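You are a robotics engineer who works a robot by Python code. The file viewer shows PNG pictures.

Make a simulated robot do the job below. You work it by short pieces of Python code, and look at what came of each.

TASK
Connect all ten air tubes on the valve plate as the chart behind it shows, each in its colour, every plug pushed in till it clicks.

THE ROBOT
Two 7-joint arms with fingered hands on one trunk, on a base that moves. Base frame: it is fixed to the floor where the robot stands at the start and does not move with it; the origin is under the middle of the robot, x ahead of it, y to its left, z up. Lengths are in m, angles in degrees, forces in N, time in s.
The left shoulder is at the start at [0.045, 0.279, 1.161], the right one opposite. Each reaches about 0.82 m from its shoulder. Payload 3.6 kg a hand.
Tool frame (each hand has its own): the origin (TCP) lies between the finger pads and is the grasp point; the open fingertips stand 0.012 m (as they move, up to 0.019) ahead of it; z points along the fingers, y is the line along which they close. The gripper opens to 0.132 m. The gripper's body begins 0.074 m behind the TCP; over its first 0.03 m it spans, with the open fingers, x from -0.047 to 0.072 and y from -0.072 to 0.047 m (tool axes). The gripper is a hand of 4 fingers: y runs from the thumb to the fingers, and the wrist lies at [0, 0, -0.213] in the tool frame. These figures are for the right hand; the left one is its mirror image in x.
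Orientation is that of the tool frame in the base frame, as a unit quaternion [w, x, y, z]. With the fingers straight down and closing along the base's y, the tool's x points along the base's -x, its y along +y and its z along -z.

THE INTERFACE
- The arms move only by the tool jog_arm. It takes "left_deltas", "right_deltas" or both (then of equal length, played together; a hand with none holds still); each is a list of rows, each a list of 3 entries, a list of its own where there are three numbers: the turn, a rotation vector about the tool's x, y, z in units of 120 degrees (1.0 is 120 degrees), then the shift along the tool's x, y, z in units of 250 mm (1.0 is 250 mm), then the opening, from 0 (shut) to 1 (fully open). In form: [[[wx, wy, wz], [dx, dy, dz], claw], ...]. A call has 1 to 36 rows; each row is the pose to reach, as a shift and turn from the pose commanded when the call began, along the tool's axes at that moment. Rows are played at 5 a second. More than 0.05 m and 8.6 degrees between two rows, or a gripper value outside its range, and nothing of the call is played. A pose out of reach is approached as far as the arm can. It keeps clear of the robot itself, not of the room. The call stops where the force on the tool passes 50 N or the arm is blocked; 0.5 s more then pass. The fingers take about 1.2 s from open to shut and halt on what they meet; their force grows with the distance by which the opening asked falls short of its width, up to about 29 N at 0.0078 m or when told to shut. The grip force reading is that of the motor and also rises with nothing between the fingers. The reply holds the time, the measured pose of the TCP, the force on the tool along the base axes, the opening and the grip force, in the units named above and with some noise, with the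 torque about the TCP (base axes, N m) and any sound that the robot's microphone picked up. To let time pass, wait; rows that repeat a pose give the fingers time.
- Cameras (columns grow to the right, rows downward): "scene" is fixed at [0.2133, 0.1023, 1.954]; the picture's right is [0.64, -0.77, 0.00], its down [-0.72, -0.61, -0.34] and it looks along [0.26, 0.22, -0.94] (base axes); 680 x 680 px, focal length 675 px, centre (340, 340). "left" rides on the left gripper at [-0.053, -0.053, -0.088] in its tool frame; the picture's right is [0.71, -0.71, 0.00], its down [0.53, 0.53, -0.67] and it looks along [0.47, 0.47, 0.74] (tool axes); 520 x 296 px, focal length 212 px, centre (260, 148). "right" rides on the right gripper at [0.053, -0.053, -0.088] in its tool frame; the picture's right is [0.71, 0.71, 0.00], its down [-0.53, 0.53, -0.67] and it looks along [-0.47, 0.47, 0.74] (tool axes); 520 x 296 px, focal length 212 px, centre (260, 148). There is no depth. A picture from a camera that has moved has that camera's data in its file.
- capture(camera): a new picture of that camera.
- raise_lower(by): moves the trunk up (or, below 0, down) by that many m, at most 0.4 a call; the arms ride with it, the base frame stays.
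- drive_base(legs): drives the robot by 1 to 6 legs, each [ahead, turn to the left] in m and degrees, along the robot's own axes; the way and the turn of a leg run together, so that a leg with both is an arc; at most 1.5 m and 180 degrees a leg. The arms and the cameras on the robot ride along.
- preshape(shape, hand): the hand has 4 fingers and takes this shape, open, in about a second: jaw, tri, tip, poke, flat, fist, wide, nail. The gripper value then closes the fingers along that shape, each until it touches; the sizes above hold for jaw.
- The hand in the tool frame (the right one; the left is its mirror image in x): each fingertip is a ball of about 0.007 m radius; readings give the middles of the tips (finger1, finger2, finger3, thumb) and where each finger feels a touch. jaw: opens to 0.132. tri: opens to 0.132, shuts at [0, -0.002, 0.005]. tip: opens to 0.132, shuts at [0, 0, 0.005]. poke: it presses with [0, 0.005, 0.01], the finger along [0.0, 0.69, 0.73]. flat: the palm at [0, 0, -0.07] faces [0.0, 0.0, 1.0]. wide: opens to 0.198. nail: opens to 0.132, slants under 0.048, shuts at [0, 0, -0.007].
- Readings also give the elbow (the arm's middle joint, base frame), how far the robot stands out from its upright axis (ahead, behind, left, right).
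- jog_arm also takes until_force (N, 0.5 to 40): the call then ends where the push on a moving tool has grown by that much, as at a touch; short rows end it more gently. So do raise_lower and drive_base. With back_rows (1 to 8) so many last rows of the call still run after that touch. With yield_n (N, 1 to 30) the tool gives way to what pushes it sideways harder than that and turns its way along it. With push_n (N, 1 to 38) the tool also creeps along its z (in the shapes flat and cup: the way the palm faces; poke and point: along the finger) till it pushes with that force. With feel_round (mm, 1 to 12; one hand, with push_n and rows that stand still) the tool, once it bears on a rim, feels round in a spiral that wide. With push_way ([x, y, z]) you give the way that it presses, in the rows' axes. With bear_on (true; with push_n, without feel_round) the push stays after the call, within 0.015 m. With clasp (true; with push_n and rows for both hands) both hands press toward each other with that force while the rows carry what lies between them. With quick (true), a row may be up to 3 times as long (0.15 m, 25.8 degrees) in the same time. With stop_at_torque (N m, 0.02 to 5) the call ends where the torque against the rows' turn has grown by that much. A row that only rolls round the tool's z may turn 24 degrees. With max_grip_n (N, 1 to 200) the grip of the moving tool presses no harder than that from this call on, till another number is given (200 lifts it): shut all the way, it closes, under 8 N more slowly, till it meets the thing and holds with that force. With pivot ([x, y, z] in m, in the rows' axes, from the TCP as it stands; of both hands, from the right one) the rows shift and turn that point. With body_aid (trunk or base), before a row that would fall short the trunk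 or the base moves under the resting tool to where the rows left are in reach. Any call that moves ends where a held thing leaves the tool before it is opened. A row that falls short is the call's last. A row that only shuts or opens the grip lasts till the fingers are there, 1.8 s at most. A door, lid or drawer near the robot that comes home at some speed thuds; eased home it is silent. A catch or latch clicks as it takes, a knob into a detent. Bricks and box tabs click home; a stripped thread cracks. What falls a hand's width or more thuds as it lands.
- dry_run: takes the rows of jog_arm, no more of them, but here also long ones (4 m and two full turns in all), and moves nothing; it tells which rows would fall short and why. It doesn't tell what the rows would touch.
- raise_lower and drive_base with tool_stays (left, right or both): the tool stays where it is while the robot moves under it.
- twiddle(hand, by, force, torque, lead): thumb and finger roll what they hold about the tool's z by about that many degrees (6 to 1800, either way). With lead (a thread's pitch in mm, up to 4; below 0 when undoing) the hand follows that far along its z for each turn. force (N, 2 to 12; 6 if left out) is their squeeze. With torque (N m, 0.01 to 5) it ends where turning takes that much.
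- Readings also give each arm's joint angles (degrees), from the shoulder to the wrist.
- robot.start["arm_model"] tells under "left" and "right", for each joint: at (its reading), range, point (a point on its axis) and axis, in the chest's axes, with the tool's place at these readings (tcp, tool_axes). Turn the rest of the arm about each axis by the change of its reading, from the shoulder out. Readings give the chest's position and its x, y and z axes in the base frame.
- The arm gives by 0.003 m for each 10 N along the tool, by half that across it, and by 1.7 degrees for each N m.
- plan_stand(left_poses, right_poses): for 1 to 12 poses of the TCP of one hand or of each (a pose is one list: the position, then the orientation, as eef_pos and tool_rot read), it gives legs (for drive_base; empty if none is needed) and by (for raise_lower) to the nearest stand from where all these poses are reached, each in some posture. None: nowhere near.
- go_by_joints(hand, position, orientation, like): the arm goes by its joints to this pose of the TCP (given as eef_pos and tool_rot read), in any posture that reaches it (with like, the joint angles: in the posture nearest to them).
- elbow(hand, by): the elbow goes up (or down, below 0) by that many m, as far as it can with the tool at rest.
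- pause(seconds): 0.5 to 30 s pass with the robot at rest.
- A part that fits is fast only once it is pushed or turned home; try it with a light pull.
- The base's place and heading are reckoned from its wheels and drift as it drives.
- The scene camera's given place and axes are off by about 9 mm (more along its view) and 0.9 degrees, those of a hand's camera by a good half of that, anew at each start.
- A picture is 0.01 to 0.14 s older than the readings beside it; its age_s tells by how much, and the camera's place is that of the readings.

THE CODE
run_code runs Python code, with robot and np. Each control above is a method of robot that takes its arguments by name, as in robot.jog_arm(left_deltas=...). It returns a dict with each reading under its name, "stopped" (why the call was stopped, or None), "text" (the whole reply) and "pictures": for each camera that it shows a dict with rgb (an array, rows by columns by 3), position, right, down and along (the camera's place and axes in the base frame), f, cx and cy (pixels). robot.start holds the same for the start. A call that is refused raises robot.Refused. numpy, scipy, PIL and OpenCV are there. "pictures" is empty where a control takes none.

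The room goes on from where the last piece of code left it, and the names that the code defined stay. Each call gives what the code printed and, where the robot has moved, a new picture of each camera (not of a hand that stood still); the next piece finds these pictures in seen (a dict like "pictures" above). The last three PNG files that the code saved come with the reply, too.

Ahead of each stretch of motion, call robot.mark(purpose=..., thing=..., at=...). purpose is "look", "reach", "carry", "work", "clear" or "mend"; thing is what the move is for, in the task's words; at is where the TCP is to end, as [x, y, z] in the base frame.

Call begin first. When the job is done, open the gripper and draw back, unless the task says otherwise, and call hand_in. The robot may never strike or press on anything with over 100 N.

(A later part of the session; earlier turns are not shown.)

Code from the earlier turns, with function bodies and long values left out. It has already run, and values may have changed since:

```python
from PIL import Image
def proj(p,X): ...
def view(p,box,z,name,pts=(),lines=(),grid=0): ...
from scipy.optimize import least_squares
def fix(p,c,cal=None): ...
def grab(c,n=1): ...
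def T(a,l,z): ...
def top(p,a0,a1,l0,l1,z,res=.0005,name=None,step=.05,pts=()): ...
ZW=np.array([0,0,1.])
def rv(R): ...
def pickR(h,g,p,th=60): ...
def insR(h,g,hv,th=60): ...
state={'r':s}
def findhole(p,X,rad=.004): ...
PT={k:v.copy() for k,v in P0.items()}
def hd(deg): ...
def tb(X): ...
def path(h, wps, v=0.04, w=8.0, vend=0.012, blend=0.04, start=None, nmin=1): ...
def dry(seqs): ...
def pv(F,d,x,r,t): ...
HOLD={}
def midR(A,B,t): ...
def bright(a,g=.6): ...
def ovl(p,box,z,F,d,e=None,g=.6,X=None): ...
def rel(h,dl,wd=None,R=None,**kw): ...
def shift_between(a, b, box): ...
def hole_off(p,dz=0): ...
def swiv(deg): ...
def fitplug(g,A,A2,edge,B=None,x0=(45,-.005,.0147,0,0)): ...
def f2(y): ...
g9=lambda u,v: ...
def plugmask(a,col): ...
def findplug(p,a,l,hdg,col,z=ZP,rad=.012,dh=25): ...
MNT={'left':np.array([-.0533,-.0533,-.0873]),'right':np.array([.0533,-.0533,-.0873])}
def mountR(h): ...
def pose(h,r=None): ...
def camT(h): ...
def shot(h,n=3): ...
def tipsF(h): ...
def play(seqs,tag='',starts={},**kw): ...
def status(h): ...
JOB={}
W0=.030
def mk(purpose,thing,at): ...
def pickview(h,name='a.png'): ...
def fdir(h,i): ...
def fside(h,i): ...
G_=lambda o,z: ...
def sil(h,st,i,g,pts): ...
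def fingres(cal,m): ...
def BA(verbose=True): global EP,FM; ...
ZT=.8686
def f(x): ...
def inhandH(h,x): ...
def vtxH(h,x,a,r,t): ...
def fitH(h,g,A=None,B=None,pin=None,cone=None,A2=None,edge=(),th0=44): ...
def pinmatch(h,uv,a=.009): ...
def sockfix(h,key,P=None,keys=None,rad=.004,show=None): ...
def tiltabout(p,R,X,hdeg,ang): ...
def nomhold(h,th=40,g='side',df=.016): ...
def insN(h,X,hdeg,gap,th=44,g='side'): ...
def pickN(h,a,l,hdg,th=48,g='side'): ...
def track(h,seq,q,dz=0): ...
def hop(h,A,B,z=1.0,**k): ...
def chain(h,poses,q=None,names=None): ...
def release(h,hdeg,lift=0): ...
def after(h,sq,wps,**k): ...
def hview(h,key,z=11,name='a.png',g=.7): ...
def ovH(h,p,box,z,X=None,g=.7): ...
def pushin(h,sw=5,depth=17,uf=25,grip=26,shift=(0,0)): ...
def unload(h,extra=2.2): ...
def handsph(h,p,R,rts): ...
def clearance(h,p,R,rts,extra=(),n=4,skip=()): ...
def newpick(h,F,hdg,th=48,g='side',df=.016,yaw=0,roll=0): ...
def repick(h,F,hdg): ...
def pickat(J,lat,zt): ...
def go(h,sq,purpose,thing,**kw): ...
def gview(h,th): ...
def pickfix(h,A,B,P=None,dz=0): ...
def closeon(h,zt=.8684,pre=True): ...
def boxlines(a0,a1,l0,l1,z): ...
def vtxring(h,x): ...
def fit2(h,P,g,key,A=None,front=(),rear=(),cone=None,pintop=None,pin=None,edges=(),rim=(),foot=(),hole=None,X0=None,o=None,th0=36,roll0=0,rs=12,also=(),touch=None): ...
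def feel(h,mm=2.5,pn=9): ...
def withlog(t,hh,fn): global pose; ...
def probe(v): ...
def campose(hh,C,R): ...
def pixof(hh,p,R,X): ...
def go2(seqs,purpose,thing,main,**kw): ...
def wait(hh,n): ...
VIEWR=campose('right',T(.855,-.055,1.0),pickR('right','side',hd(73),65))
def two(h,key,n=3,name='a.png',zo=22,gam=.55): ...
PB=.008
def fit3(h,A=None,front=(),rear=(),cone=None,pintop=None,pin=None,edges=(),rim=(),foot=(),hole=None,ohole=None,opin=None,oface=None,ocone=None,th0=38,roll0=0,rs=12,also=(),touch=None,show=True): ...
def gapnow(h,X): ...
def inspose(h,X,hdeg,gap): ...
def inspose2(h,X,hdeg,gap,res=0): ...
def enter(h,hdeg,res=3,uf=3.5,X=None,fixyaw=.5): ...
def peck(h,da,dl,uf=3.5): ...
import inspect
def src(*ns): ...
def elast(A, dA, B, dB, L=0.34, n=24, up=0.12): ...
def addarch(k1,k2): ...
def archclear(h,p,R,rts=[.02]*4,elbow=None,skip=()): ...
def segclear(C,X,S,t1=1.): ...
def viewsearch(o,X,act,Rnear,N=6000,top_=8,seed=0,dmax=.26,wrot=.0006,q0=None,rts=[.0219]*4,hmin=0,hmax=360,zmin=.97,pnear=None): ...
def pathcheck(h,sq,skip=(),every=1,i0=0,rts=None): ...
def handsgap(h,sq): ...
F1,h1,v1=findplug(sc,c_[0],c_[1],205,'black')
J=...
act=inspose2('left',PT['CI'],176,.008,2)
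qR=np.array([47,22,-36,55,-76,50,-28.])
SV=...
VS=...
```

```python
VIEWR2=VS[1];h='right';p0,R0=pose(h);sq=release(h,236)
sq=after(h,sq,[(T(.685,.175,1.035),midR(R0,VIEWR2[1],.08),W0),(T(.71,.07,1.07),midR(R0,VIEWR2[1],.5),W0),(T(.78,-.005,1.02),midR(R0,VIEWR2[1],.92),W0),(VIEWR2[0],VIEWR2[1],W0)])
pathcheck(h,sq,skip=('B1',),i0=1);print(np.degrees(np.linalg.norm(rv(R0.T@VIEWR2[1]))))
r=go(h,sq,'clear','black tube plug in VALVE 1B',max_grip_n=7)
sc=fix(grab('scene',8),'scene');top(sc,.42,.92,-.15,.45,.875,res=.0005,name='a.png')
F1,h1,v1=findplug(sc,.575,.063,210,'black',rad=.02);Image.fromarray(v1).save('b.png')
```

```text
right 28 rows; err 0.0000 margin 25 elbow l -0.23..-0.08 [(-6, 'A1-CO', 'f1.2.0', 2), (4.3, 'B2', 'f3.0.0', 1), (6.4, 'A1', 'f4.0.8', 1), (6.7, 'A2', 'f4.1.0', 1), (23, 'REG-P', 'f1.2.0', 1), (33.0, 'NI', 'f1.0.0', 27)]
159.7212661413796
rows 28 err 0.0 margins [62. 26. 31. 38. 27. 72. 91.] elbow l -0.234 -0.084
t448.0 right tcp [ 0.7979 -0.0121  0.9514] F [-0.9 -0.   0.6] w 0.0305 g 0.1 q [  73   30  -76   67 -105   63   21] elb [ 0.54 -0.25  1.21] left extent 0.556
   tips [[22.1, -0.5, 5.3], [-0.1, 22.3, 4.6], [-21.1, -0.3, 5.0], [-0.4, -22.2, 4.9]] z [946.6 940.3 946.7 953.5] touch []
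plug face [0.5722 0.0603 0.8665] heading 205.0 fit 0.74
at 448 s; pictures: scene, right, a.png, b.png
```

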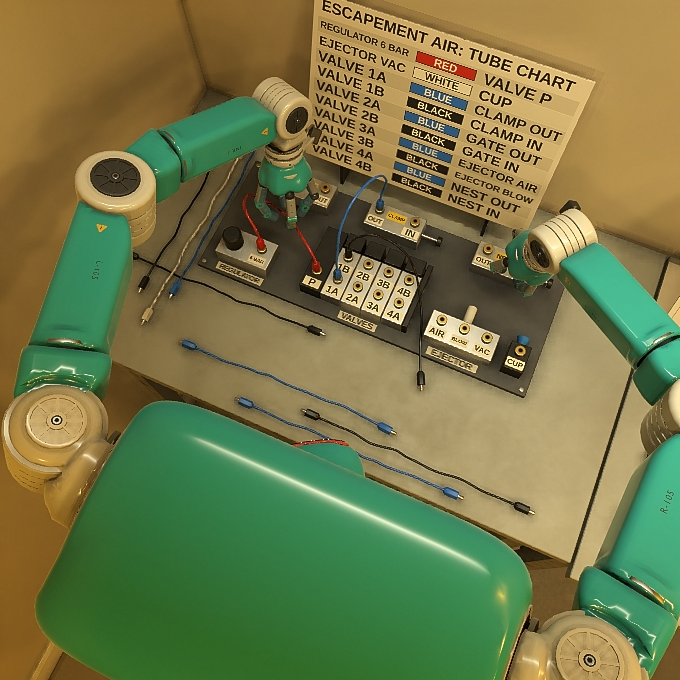

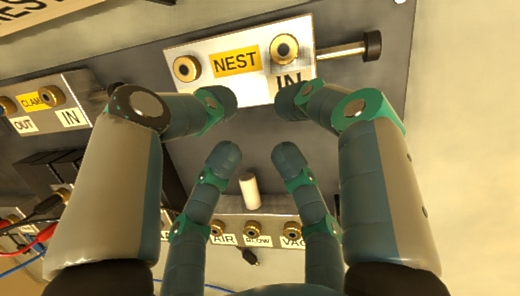

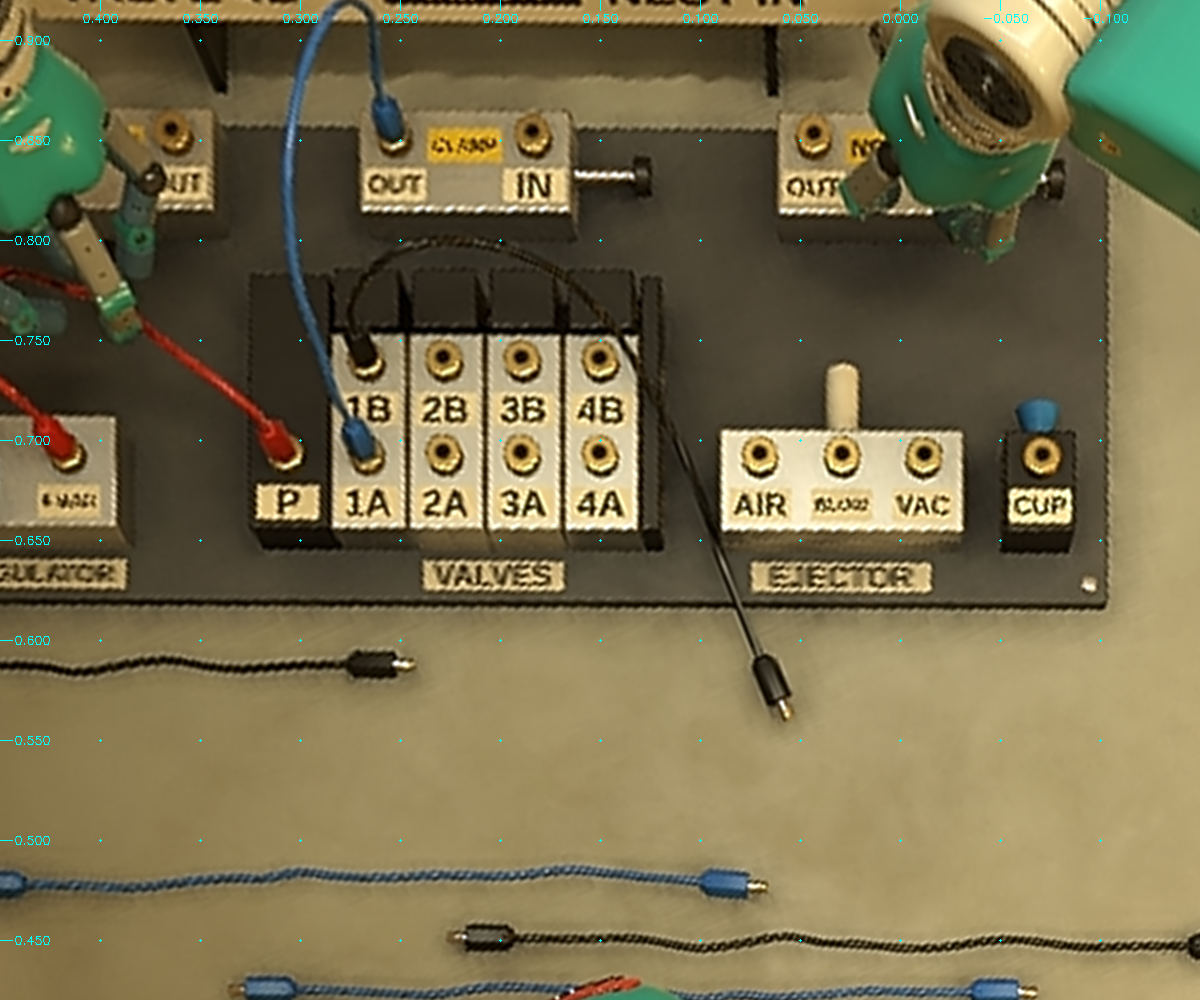

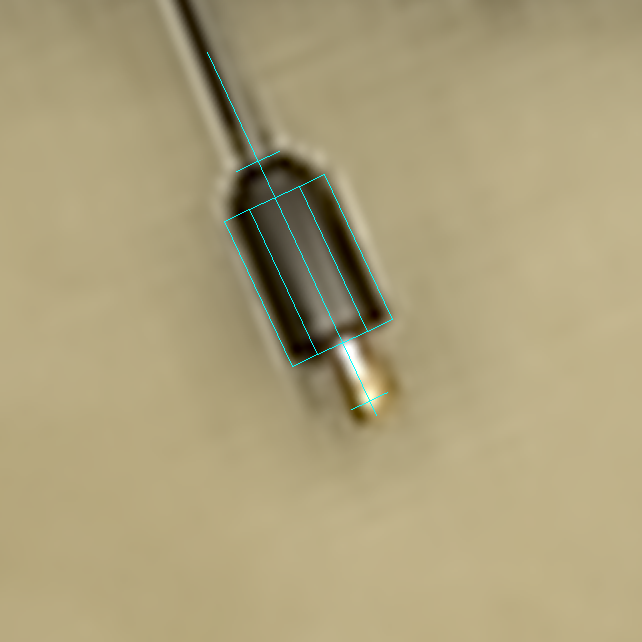

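```python
Pr=fix(shot('right',6),'right');ur=proj(Pr,F1-hd(h1)*.01).astype(int);us=proj(sc,F1-hd(h1)*.01).astype(int)
br=(int(ur[0])-30,int(ur[1])-35,int(ur[0])+30,int(ur[1])+20);bs=(int(us[0])-25,int(us[1])-35,int(us[0])+25,int(us[1])+20)
a=ovl(Pr,br,15,F1,hd(h1),g=.8);b=ovl(sc,bs,15,F1,hd(h1),g=.8);Image.fromarray(np.hstack([a,b])).save('a.png');print(br,bs)
Pl=fix(shot('left',4),'left');view(dict(rgb=bright(np.asarray(Pl['rgb']),.7)),(320,30,520,270),4,'b.png',pts=[proj(Pl,F1)])
```

```text
(219, 221, 279, 276) (395, 344, 445, 399)
at 448 s; pictures: a.png, b.png
```

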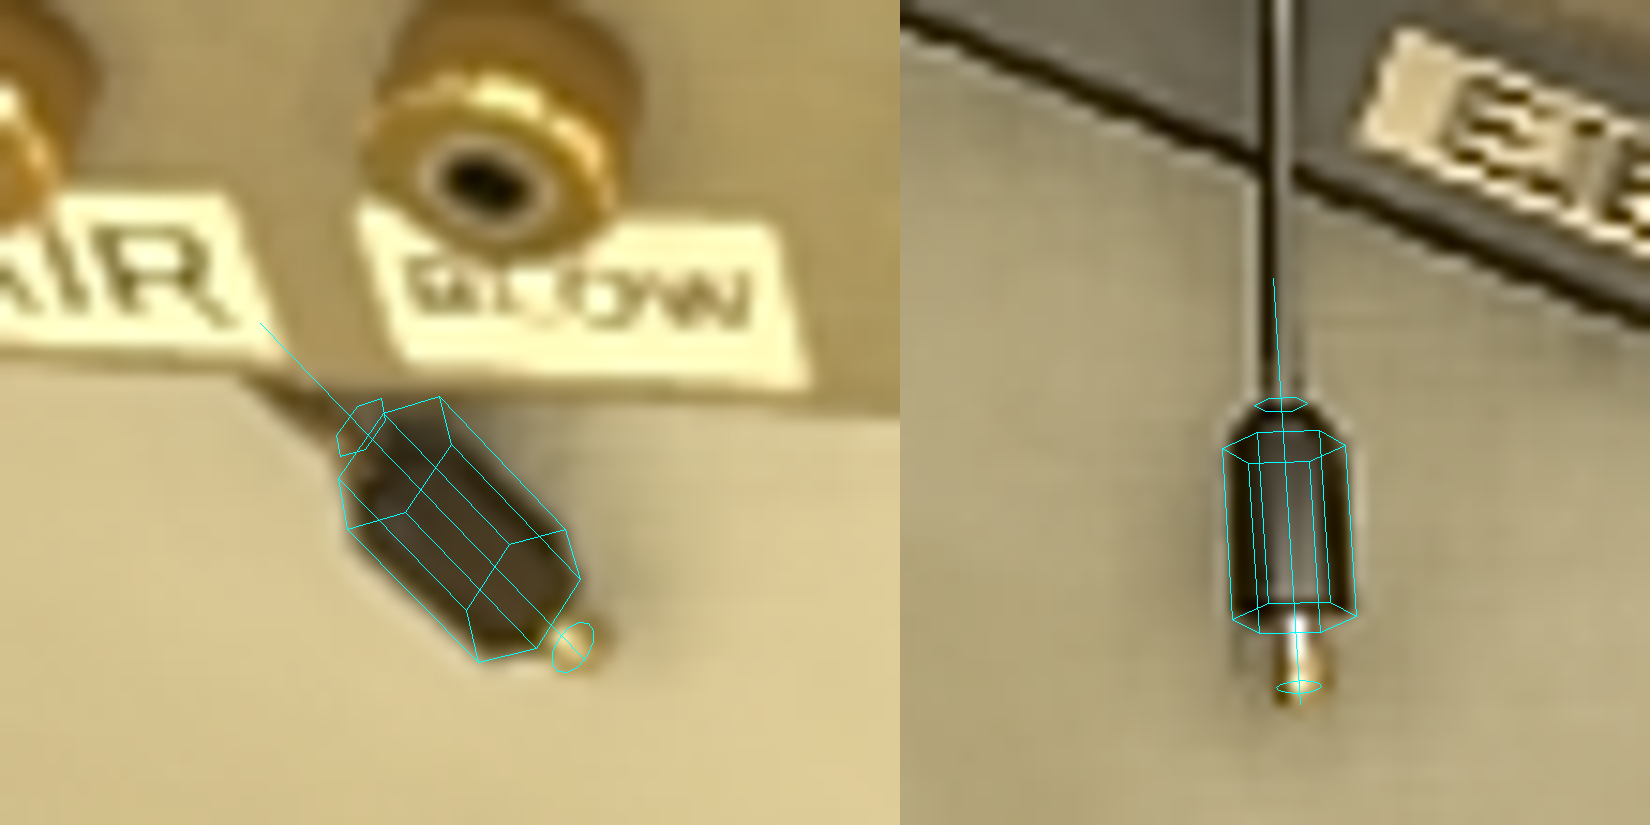

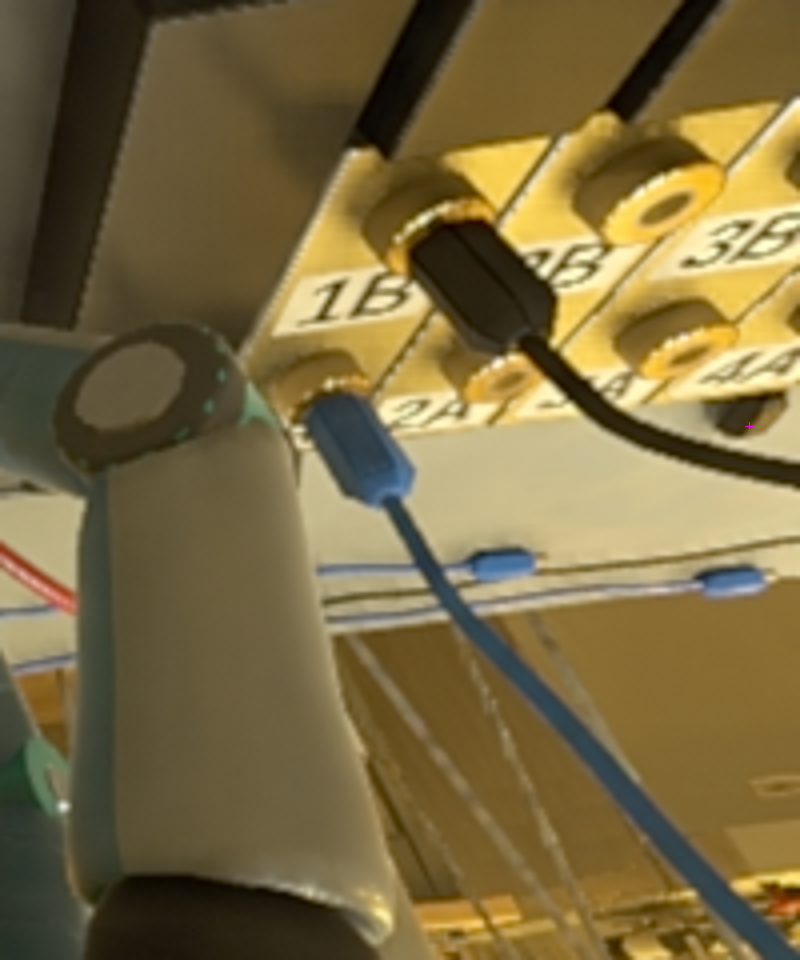

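```python
for th in(42,39,36,33,30):
    o=[]
    for yw in(0,6,12):
        J=newpick('left',F1,h1,th,yaw=yw);c1=clearance('left',pickat(J,.0155,ZT),J['R'],[.0219]*4,n=6);c2=clearance('left',pickat(J,.0106,ZT),J['R'],[.014,.014,.005,.008],n=6)
        o.append((yw,{b:min(v,dict((x[0],x[1]) for x in c2).get(b,99)) for b,v,_ in c1 if b in('ejector','plate','valve')}))
    print(th,o)
for th in(41,35,30):
    HOLD['left']=nomhold('left',th)
    for res in(3,8,12):
        p,R=inspose2('left',PT['CI'],176,-.011,res);print(th,res,clearance('left',p,R,[.013,.013,.004,.006],skip=('CI',),n=3))
J=newpick('left',F1,h1,36,yaw=5);ph=pickat(J,.0155,ZT+.004);q=np.array(state['r']['left_joint angles'])
sq=path('left',[(pose('left')[0]+[0,0,.12],None,W0),(T(.70,.27,1.13),midR(pose('left')[1],J['R'],.4),W0),(T(.60,.10,1.02),J['R'],W0),(ph+T(-.01,-.005,.04),J['R'],W0),(ph,J['R'],W0)]);pathcheck('left',sq);dry({'left':sq})
```

```text
42 [(0, {'ejector': -6.4, 'plate': -1.9, 'valve': 12.8}), (6, {'ejector': -6.8, 'plate': -3.0, 'valve': 15.3}), (12, {'ejector': -6.6, 'plate': -3.8, 'valve': 14.1})]
39 [(0, {'ejector': -5.2, 'plate': -1.4, 'valve': 16.5}), (6, {'ejector': -5.7, 'plate': -2.4, 'valve': 19.5}), (12, {'ejector': -5.6, 'plate': -3.2, 'valve': 18.5})]
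36 [(0, {'ejector': -3.6, 'plate': -0.8, 'valve': 19.7}), (6, {'ejector': -4.1, 'plate': -1.8, 'valve': 23.0}), (12, {'ejector': -4.0, 'plate': -2.5, 'valve': 23.0})]
33 [(0, {'ejector': -1.4, 'plate': -0.2, 'valve': 22.6}), (6, {'ejector': -1.9, 'plate': -1.2, 'valve': 26.3}), (12, {'ejector': -2.0, 'plate': -1.8, 'valve': 27.3})]
30 [(0, {'plate': 0.4, 'ejector': 1.0, 'valve': 25.6}), (6, {'plate': -0.4, 'ejector': 0.1, 'valve': 29.1}), (12, {'plate': -1.0, 'ejector': -0.5, 'valve': 31.7})]
41 3 [('clamp', 6.2, 'f4.0.0'), ('coil', 10.7, 'f4.2.0'), ('valve', 15.9, 'f4.2.0')]
41 8 [('clamp', 7.2, 'f4.0.0'), ('coil', 15.7, 'f4.2.0'), ('valve', 20.9, 'f4.2.0')]
41 12 [('clamp', 7.9, 'f4.0.0'), ('coil', 19.7, 'f4.2.0'), ('valve', 24.6, 'f4.1.8')]
35 3 [('clamp', 3.4, 'f4.1.0'), ('coil', 6.3, 'f4.2.0'), ('valve', 11.0, 'f4.2.0')]
35 8 [('clamp', 6.0, 'f4.1.0'), ('coil', 11.0, 'f4.2.0'), ('valve', 15.8, 'f4.2.0')]
35 12 [('clamp', 6.8, 'f4.0.0'), ('coil', 14.9, 'f4.2.0'), ('valve', 19.6, 'f4.2.0')]
30 3 [('clamp', 1.1, 'f4.1.0'), ('coil', 3.5, 'f4.2.0'), ('valve', 7.1, 'f4.2.0')]
30 8 [('clamp', 3.6, 'f4.1.0'), ('coil', 7.6, 'f4.2.0'), ('valve', 11.8, 'f4.2.0')]
30 12 [('clamp', 5.5, 'f4.1.0'), ('coil', 11.2, 'f4.2.0'), ('valve', 15.5, 'f4.2.0')]
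left 18 rows; err 0.0000 margin 20 elbow l 0.34..0.50 [(-1.7, 'ejector', 'f1.2.2', 17), (1.5, 'plate', 'f1.1.0', 17), (5.5, 'table', 'f1.0.0', 17), (24, 'REG-P', 'f3.1.5', 2), (27.2, 'chart', 'cam', 0), (40, 'A1-CO', 'f1.1.0', 7)]
every row is in reach
left fingertips at the last pose, as now bent (base frame): [[0.553, 0.229, 0.872], [0.531, 0.251, 0.873], [0.514, 0.232, 0.891], [0.536, 0.211, 0.89]]
at 448 s; pictures: scene
```

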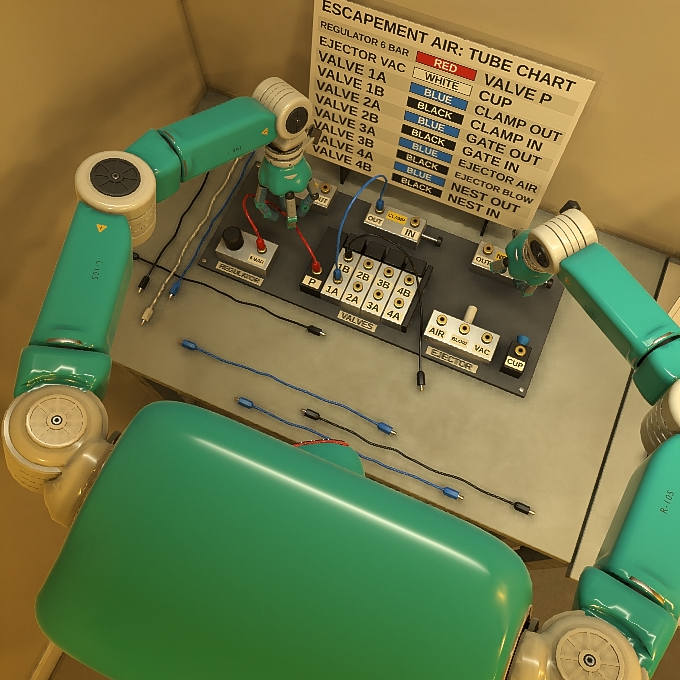

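```python
h='left';J=newpick(h,F1,h1-1,31,df=.0148);J['thing']='black tube plug for CLAMP IN';ph=pickat(J,.0155,ZT+.004);p0,R0=pose(h)
print(clearance(h,pickat(J,.0155,.8688),J['R'],[.0219]*4,n=3))
sq=path(h,[(p0+[0,0,.125],midR(R0,J['R'],.1),W0),(T(.70,.27,1.125),midR(R0,J['R'],.5),W0),(T(.59,.10,1.0),J['R'],W0),(ph+T(-.006,-.003,.04),J['R'],W0),(ph,J['R'],W0)]);pathcheck(h,sq)
if handsgap(h,sq)>.02:
    r=go(h,sq,'reach',J['thing'],max_grip_n=7);pickview(h)
```

```text
[('plate', 1.2, 'f1.1.0'), ('ejector', 1.3, 'f1.2.2'), ('table', 1.7, 'f1.0.0')]
left 18 rows; err 0.0000 margin 19 elbow l 0.33..0.50 [(2.0, 'ejector', 'f1.2.0', 17), (4.0, 'plate', 'f1.1.0', 17), (5.5, 'table', 'f1.0.0', 17), (23, 'REG-P', 'f3.1.2', 2), (27.1, 'chart', 'cam', 1), (36, 'A1-CO', 'f1.1.0', 7)]
other hand 0.066
rows 18 err 0.0 margins [ 79.  32.  62.  51.  87.  19. 113.] elbow l 0.333 0.5
t451.9 left tcp [0.5795 0.0663 0.8854] F [ 0.9  0.2 -0.2] w 0.0286 g 0.1 q [ 68   9 -79  57 -76  78 -56] elb [0.52 0.34 1.16] left extent 0.443
   tips [[-22.3, 0.1, 5.4], [0.5, 21.7, 5.5], [21.8, -0.5, 5.0], [0.4, -22.6, 5.9]] z [872.5 873.  889.3 888.7] touch []
at 452 s; pictures: scene, left, a.png
```

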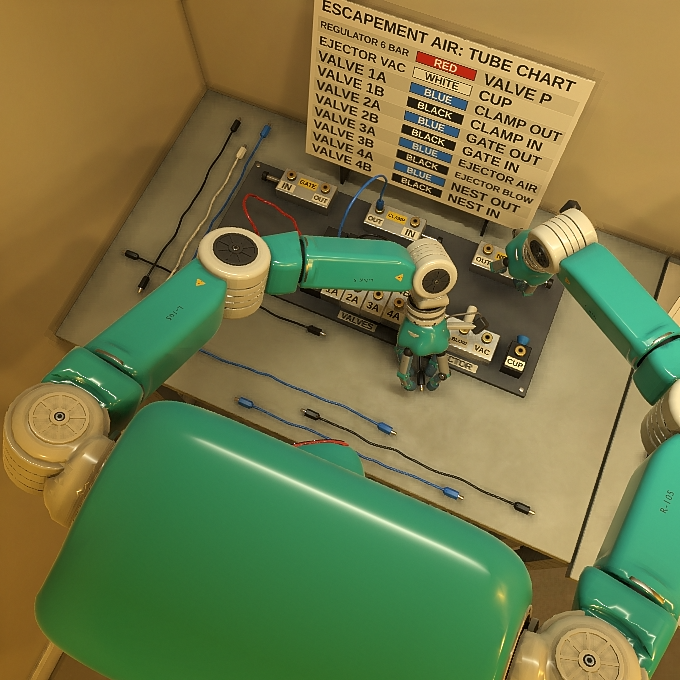

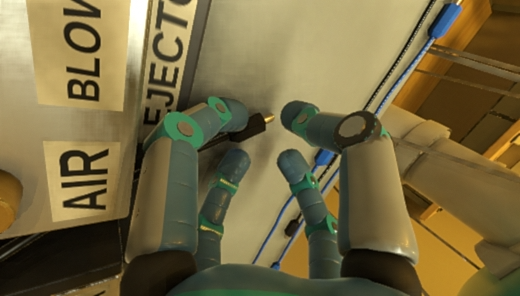

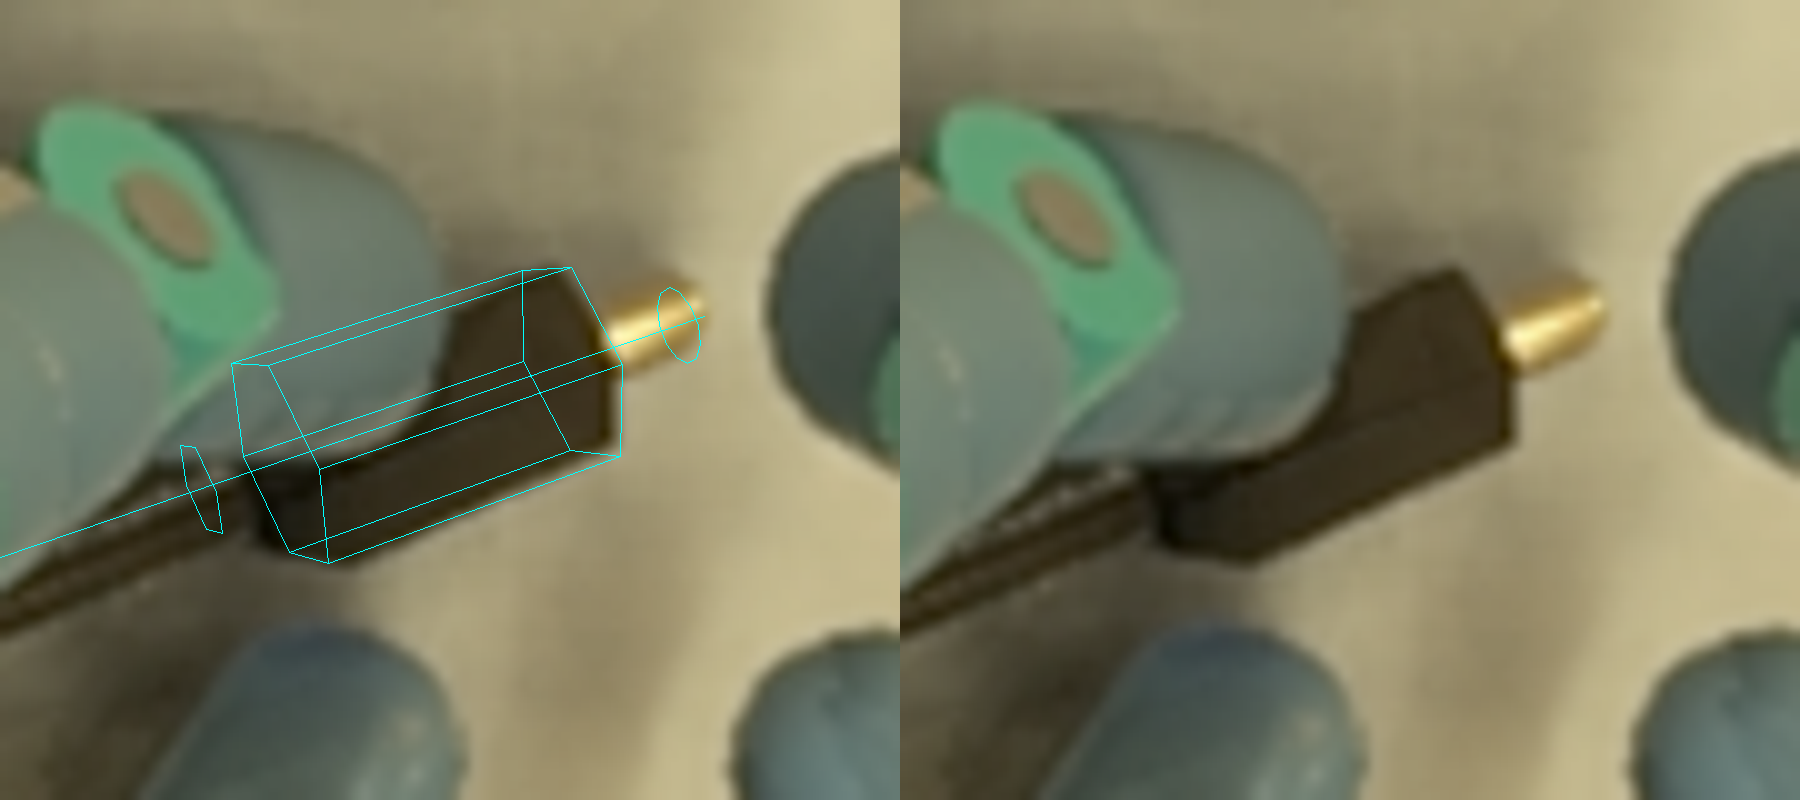

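```python
def pickfix2(h,A,B,pin=None,more=()):
    # also fits a nose-down tilt (front edge stays on the table)
    J=JOB[h];P=J['P'];g=G_(J['box'][:2],10);sg=np.sign(np.cross(J['p'],ZW)@(J['F']-P['position']));t=60 if sg>0 else 120
    def m(x):
        ph_=np.radians(x[3]);return J['F']+T(x[0],x[1],0),hd(J['hdg']+x[2])*np.cos(ph_)-ZW*np.sin(ph_)
    def f(x):
        F,d=m(x);e=[proj(P,pv(F,d,-.0195,.0067,t+x[4]))-g(*A),proj(P,pv(F,d,0,.0067,t+x[4]))-g(*B),[x[2]/8,(x[3]-3)/8,x[4]/12]]
        if pin:e.append(proj(P,F+d*PB)-g(*pin))
        for a_,dt,q in more:e.append(proj(P,pv(F,d,a_,.0067,t+sg*dt+x[4]))-g(*q))
        return np.concatenate(e)
    o=least_squares(f,[0,0,0,2,0],x_scale=[.001,.001,1,1,1]);v=T(o.x[0],o.x[1],0);print('axial %.1f far %.1f yaw %.1f tilt %.1f roll %.1f'%(v@J['p']*1000,sg*v@np.cross(J['p'],ZW)*1000,*o.x[2:]),o.fun.round(1));return J['F']+v,J['hdg']+o.x[2],o.x[3]
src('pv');print(pickfix(h,(350,569),(615,440)));F,hg,tl=pickfix2(h,(350,569),(615,440),pin=(668,312),more=[(0,120,(558,266)),(0,60,(612,365))])
```

```text
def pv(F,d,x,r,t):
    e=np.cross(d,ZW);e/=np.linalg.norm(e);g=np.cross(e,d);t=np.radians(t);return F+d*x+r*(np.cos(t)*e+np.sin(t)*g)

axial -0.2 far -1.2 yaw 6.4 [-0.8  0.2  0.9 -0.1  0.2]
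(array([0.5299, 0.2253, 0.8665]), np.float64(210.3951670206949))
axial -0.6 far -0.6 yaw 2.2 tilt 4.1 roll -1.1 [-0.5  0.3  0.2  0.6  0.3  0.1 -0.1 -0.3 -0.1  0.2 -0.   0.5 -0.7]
at 452 s; pictures: none, as the robot has not moved
```

```python
J=repick(h,F,hg);print(clearance(h,pickat(J,.0155,.869),J['R'],[.0219]*4,n=3))
mk('reach',J['thing'],pickat(J,.0106,.869));r=closeon(h,.8689);status(h);gview(h,34)
```

```text
[('plate', 0.6, 'f1.1.0'), ('ejector', 0.6, 'f1.2.2'), ('table', 1.9, 'f1.0.0')]
t458.9 left tcp [0.5799 0.0624 0.8782] F [0.1 0.1 0.5] w 0.0183 g 7.6 q [ 68   9 -79  57 -76  77 -56] elb [0.52 0.34 1.15] left extent 0.443
   tips [[-12.4, -0.3, 4.6], [-0.7, 13.5, 4.5], [7.1, 0.1, 0.2], [0.1, -9.0, 1.8]] z [869.9 869.1 880.5 880. ] touch [[-11, 4, 6], [-4, 12, 7], None, None]
at 460 s; pictures: scene, left, a.png
```

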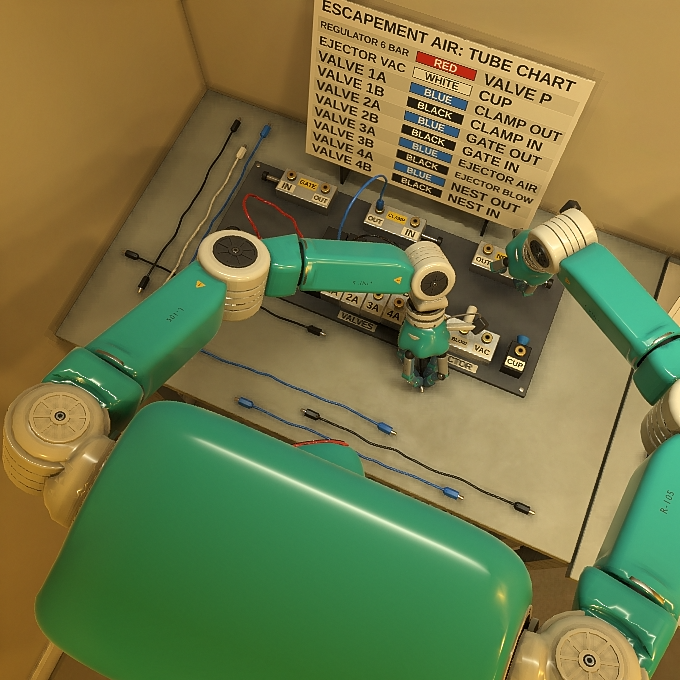

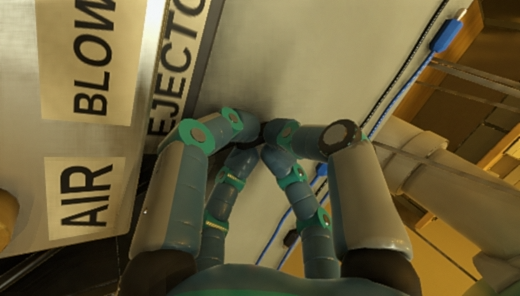

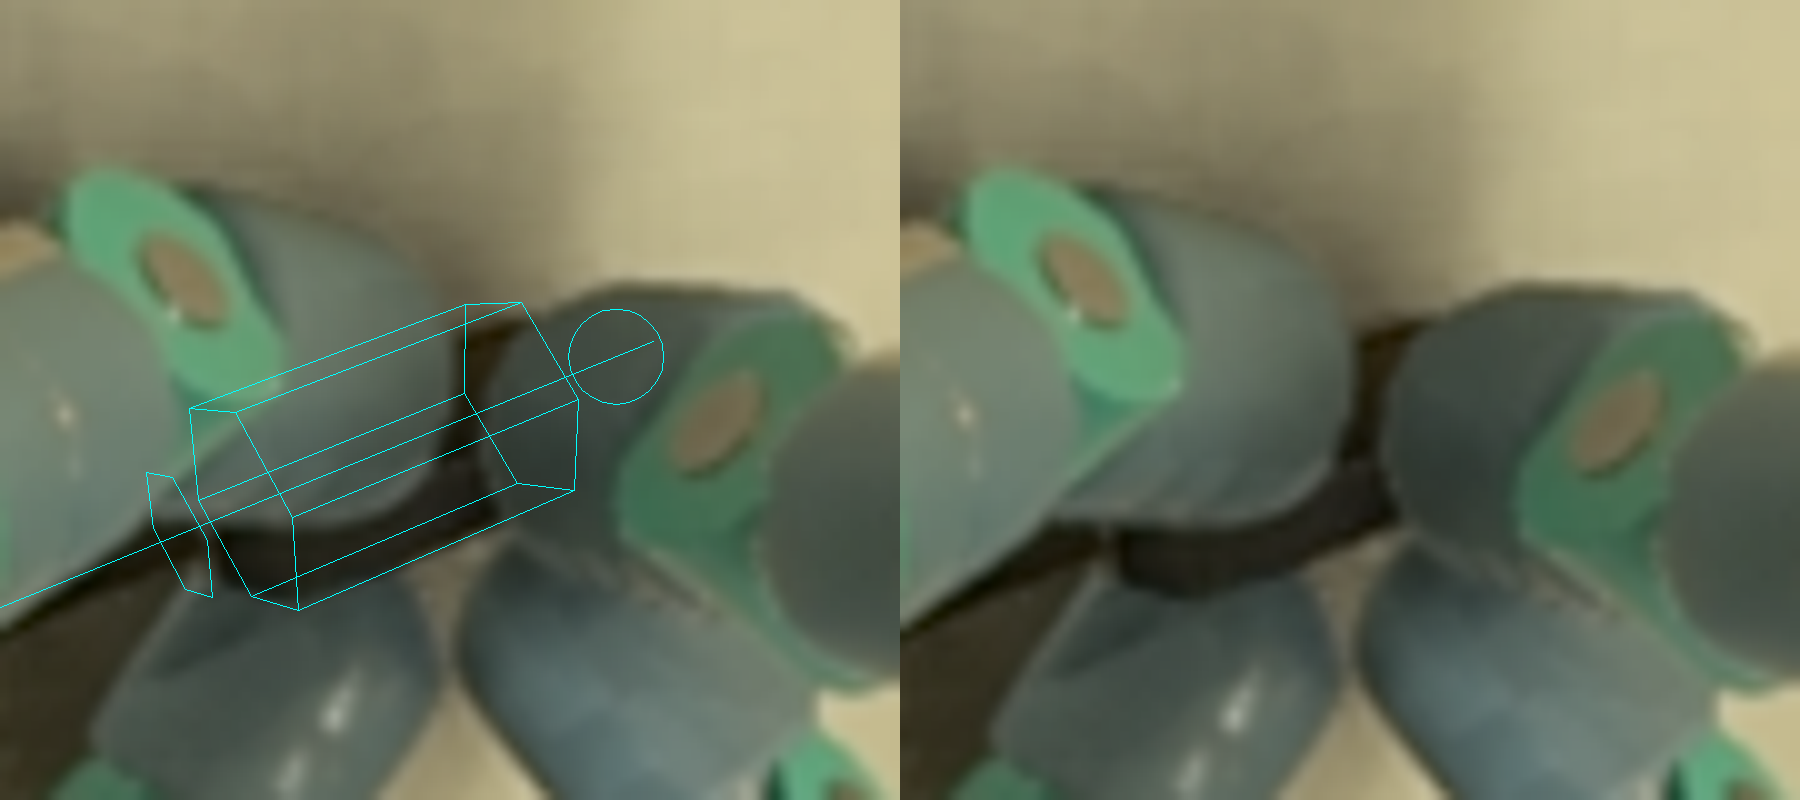

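```python
HOLD[h]=nomhold(h,29);HOLD[h]['x'][4]=0;JOB[h]['thing']='black tube plug into CLAMP IN';p0,R0=pose(h);ph,Rh=inspose2(h,PT['CI'],176,.008,8)
sq=path(h,[(p0+T(-.004,0,.035),R0,0),(T(.60,.085,.975),midR(R0,Rh,.3),0),(T(.70,.135,1.005),midR(R0,Rh,.75),0),(T(.795,.17,.985),Rh,0),(ph+[0,0,.016],Rh,0),(ph,Rh,0)]);pathcheck(h,sq,i0=2)
if handsgap(h,sq)>.015:
    r=go(h,sq,'carry',JOB[h]['thing'],max_grip_n=9)
    if r:two(h,'CI')
```

```text
left 16 rows; err 0.0000 margin 1 elbow l 0.35..0.44 [(17.5, 'CI', 'f4.0.0', 15), (22.1, 'clamp', 'f4.1.0', 15), (23.8, 'coil', 'f4.2.0', 15), (29, 'A1-CO', 'f2.2.0', 14), (49.5, 'ejector', 'f1.1.0', 2), (50, 'REG-P', 'forearm', 15)]
other hand 0.061
rows 16 err 0.0 margins [ 90.  34.  57.  44.   1.  37. 119.] elbow l 0.348 0.44
t466.2 left tcp [0.8247 0.1796 0.9385] F [-0.6 -0.7 -0.8] w 0.0162 g 8.4 q [  79   25 -104   78 -158   54  -28] elb [0.55 0.41 1.23] left extent 0.482
   tips [[-12.4, -0.3, 4.6], [-0.7, 13.5, 4.5], [6.3, -0.2, 0.0], [-0.2, -8.1, 2.5]] z [942.5 943.8 934.9 932.5] touch [[-10, 4, 8], [-4, 12, 8], None, None]
at 468 s; pictures: scene, left, a.png
```

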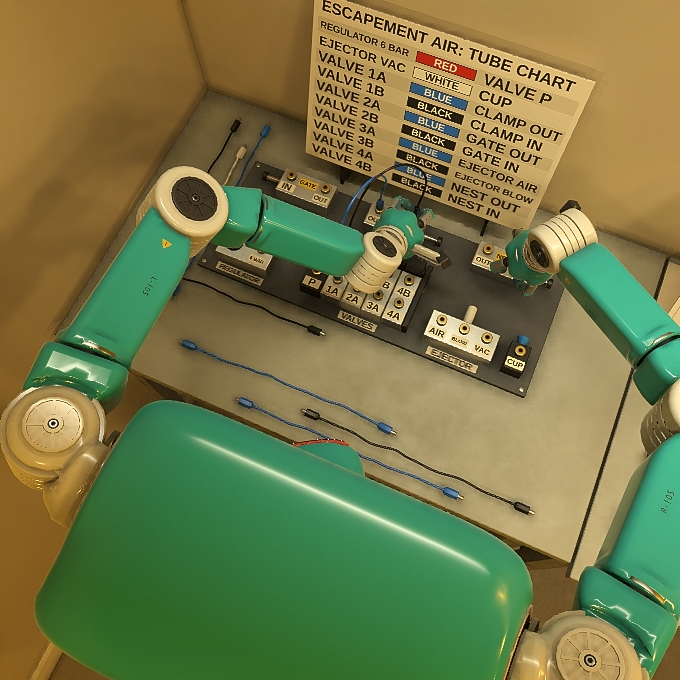

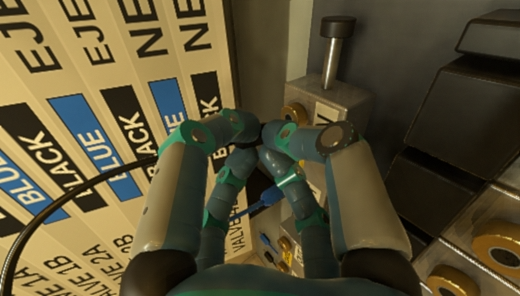

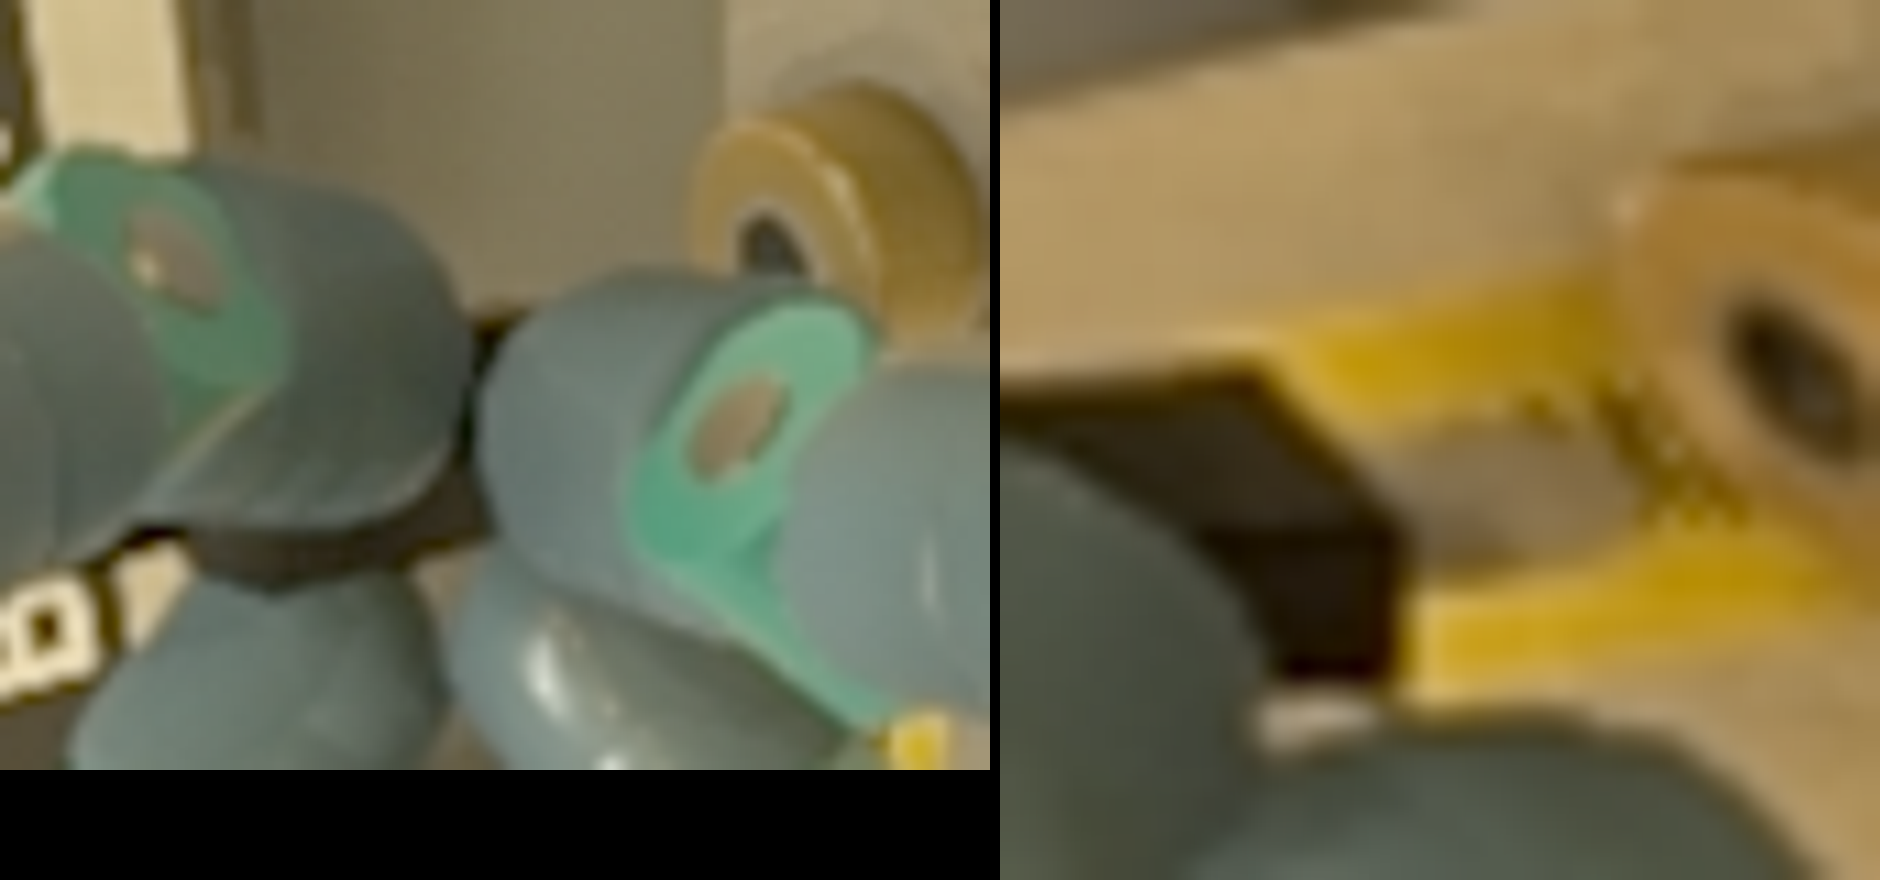

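```python
X=fit3(h,A=(272,593),edges=[(60,(400,563)),(60,(470,543)),(180,(500,318))],rim=[(690,200),(755,117),(830,165),(868,250)],foot=[(860,83),(940,130),(982,230)],hole=(778,268),ohole=(797,372),opin=(540,498),over=[(262,368),(400,528),(392,688)],th0=27,also=('B4',))
```

```text
theta 28.2 u 3.1 z 18.6 w 1.4 (tips 0.0) roll -6.9 yaw -1.0 | pinch 17.5 behind the face, 6.6 over the axis socket [ 3.5  0.6 -2.2] rms 1.23 max 3.2
pin tip - hole (mm) [-2.3  0.   7.2] tilt 9.1 top leans [0.16 0.01]
at 468 s; pictures: a.png
```

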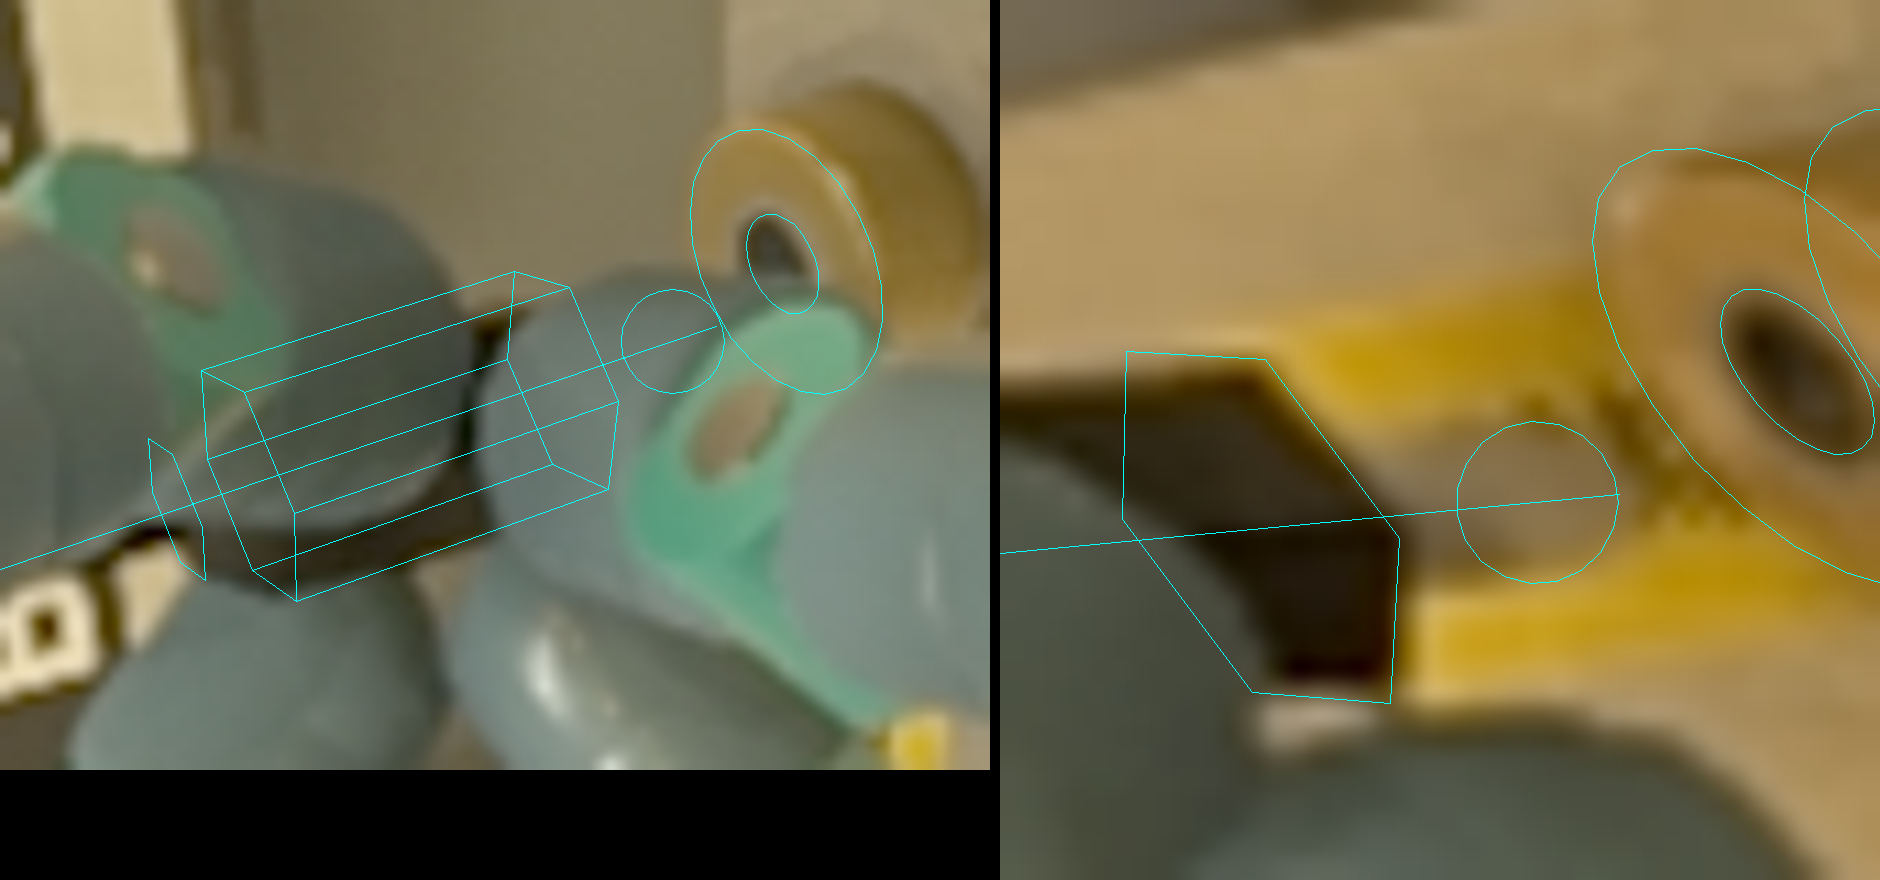

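```python
base_=dict(rim=[(690,200),(755,117),(830,165),(868,250)],foot=[(860,83),(940,130),(982,230)],hole=(778,266),ohole=(797,372),opin=(540,498),over=[(262,364),(402,528),(394,692)],th0=27)
X=fit3(h,edges=[(60,(400,563)),(60,(470,543))],A=(272,593),show=False,**base_)
X=fit3(h,edges=[(60,(400,563)),(60,(470,543)),(180,(500,318))],show=False,**base_)
X=fit3(h,edges=[(60,(400,563)),(60,(470,543)),(180,(500,318))],A=(272,593),**base_)
Po=JOB[h]['Po'];print(tb(Po['position']),[ (k,(findhole(Po,PT[k])[3]*1000).round(1)) for k in('NO','NI','CI')])
```

```text
theta 26.7 u 3.0 z 15.1 w -0.4 (tips 0.0) roll -3.6 yaw 1.2 | pinch 15.7 behind the face, 3.9 over the axis socket [ 0.3 -2.1  1.1] rms 0.65 max 1.6
pin tip - hole (mm) [-2.2  1.5  6.2] tilt 10.6 top leans [ 0.18 -0.04]
theta 27.9 u 3.2 z 15.7 w -0.1 (tips 0.0) roll -4.1 yaw 0.4 | pinch 16.2 behind the face, 4.0 over the axis socket [ 0.8 -1.8  0.5] rms 0.56 max 1.7
pin tip - hole (mm) [-2.1  1.3  6.2] tilt 9.3 top leans [ 0.16 -0.02]
theta 26.5 u 3.1 z 15.1 w -0.4 (tips 0.0) roll -3.9 yaw 1.4 | pinch 15.7 behind the face, 3.9 over the axis socket [ 0.3 -2.1  1.1] rms 0.64 max 1.6
pin tip - hole (mm) [-2.2  1.6  6.2] tilt 10.8 top leans [ 0.18 -0.04]
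[ 0.8395 -0.0434  1.0438] [('NO', array([-0.6, -2. ,  0. ])), ('NI', array([-1., -1.,  0.])), ('CI', array([-0.2, -3.4,  0. ]))]
at 468 s; pictures: a.png
```

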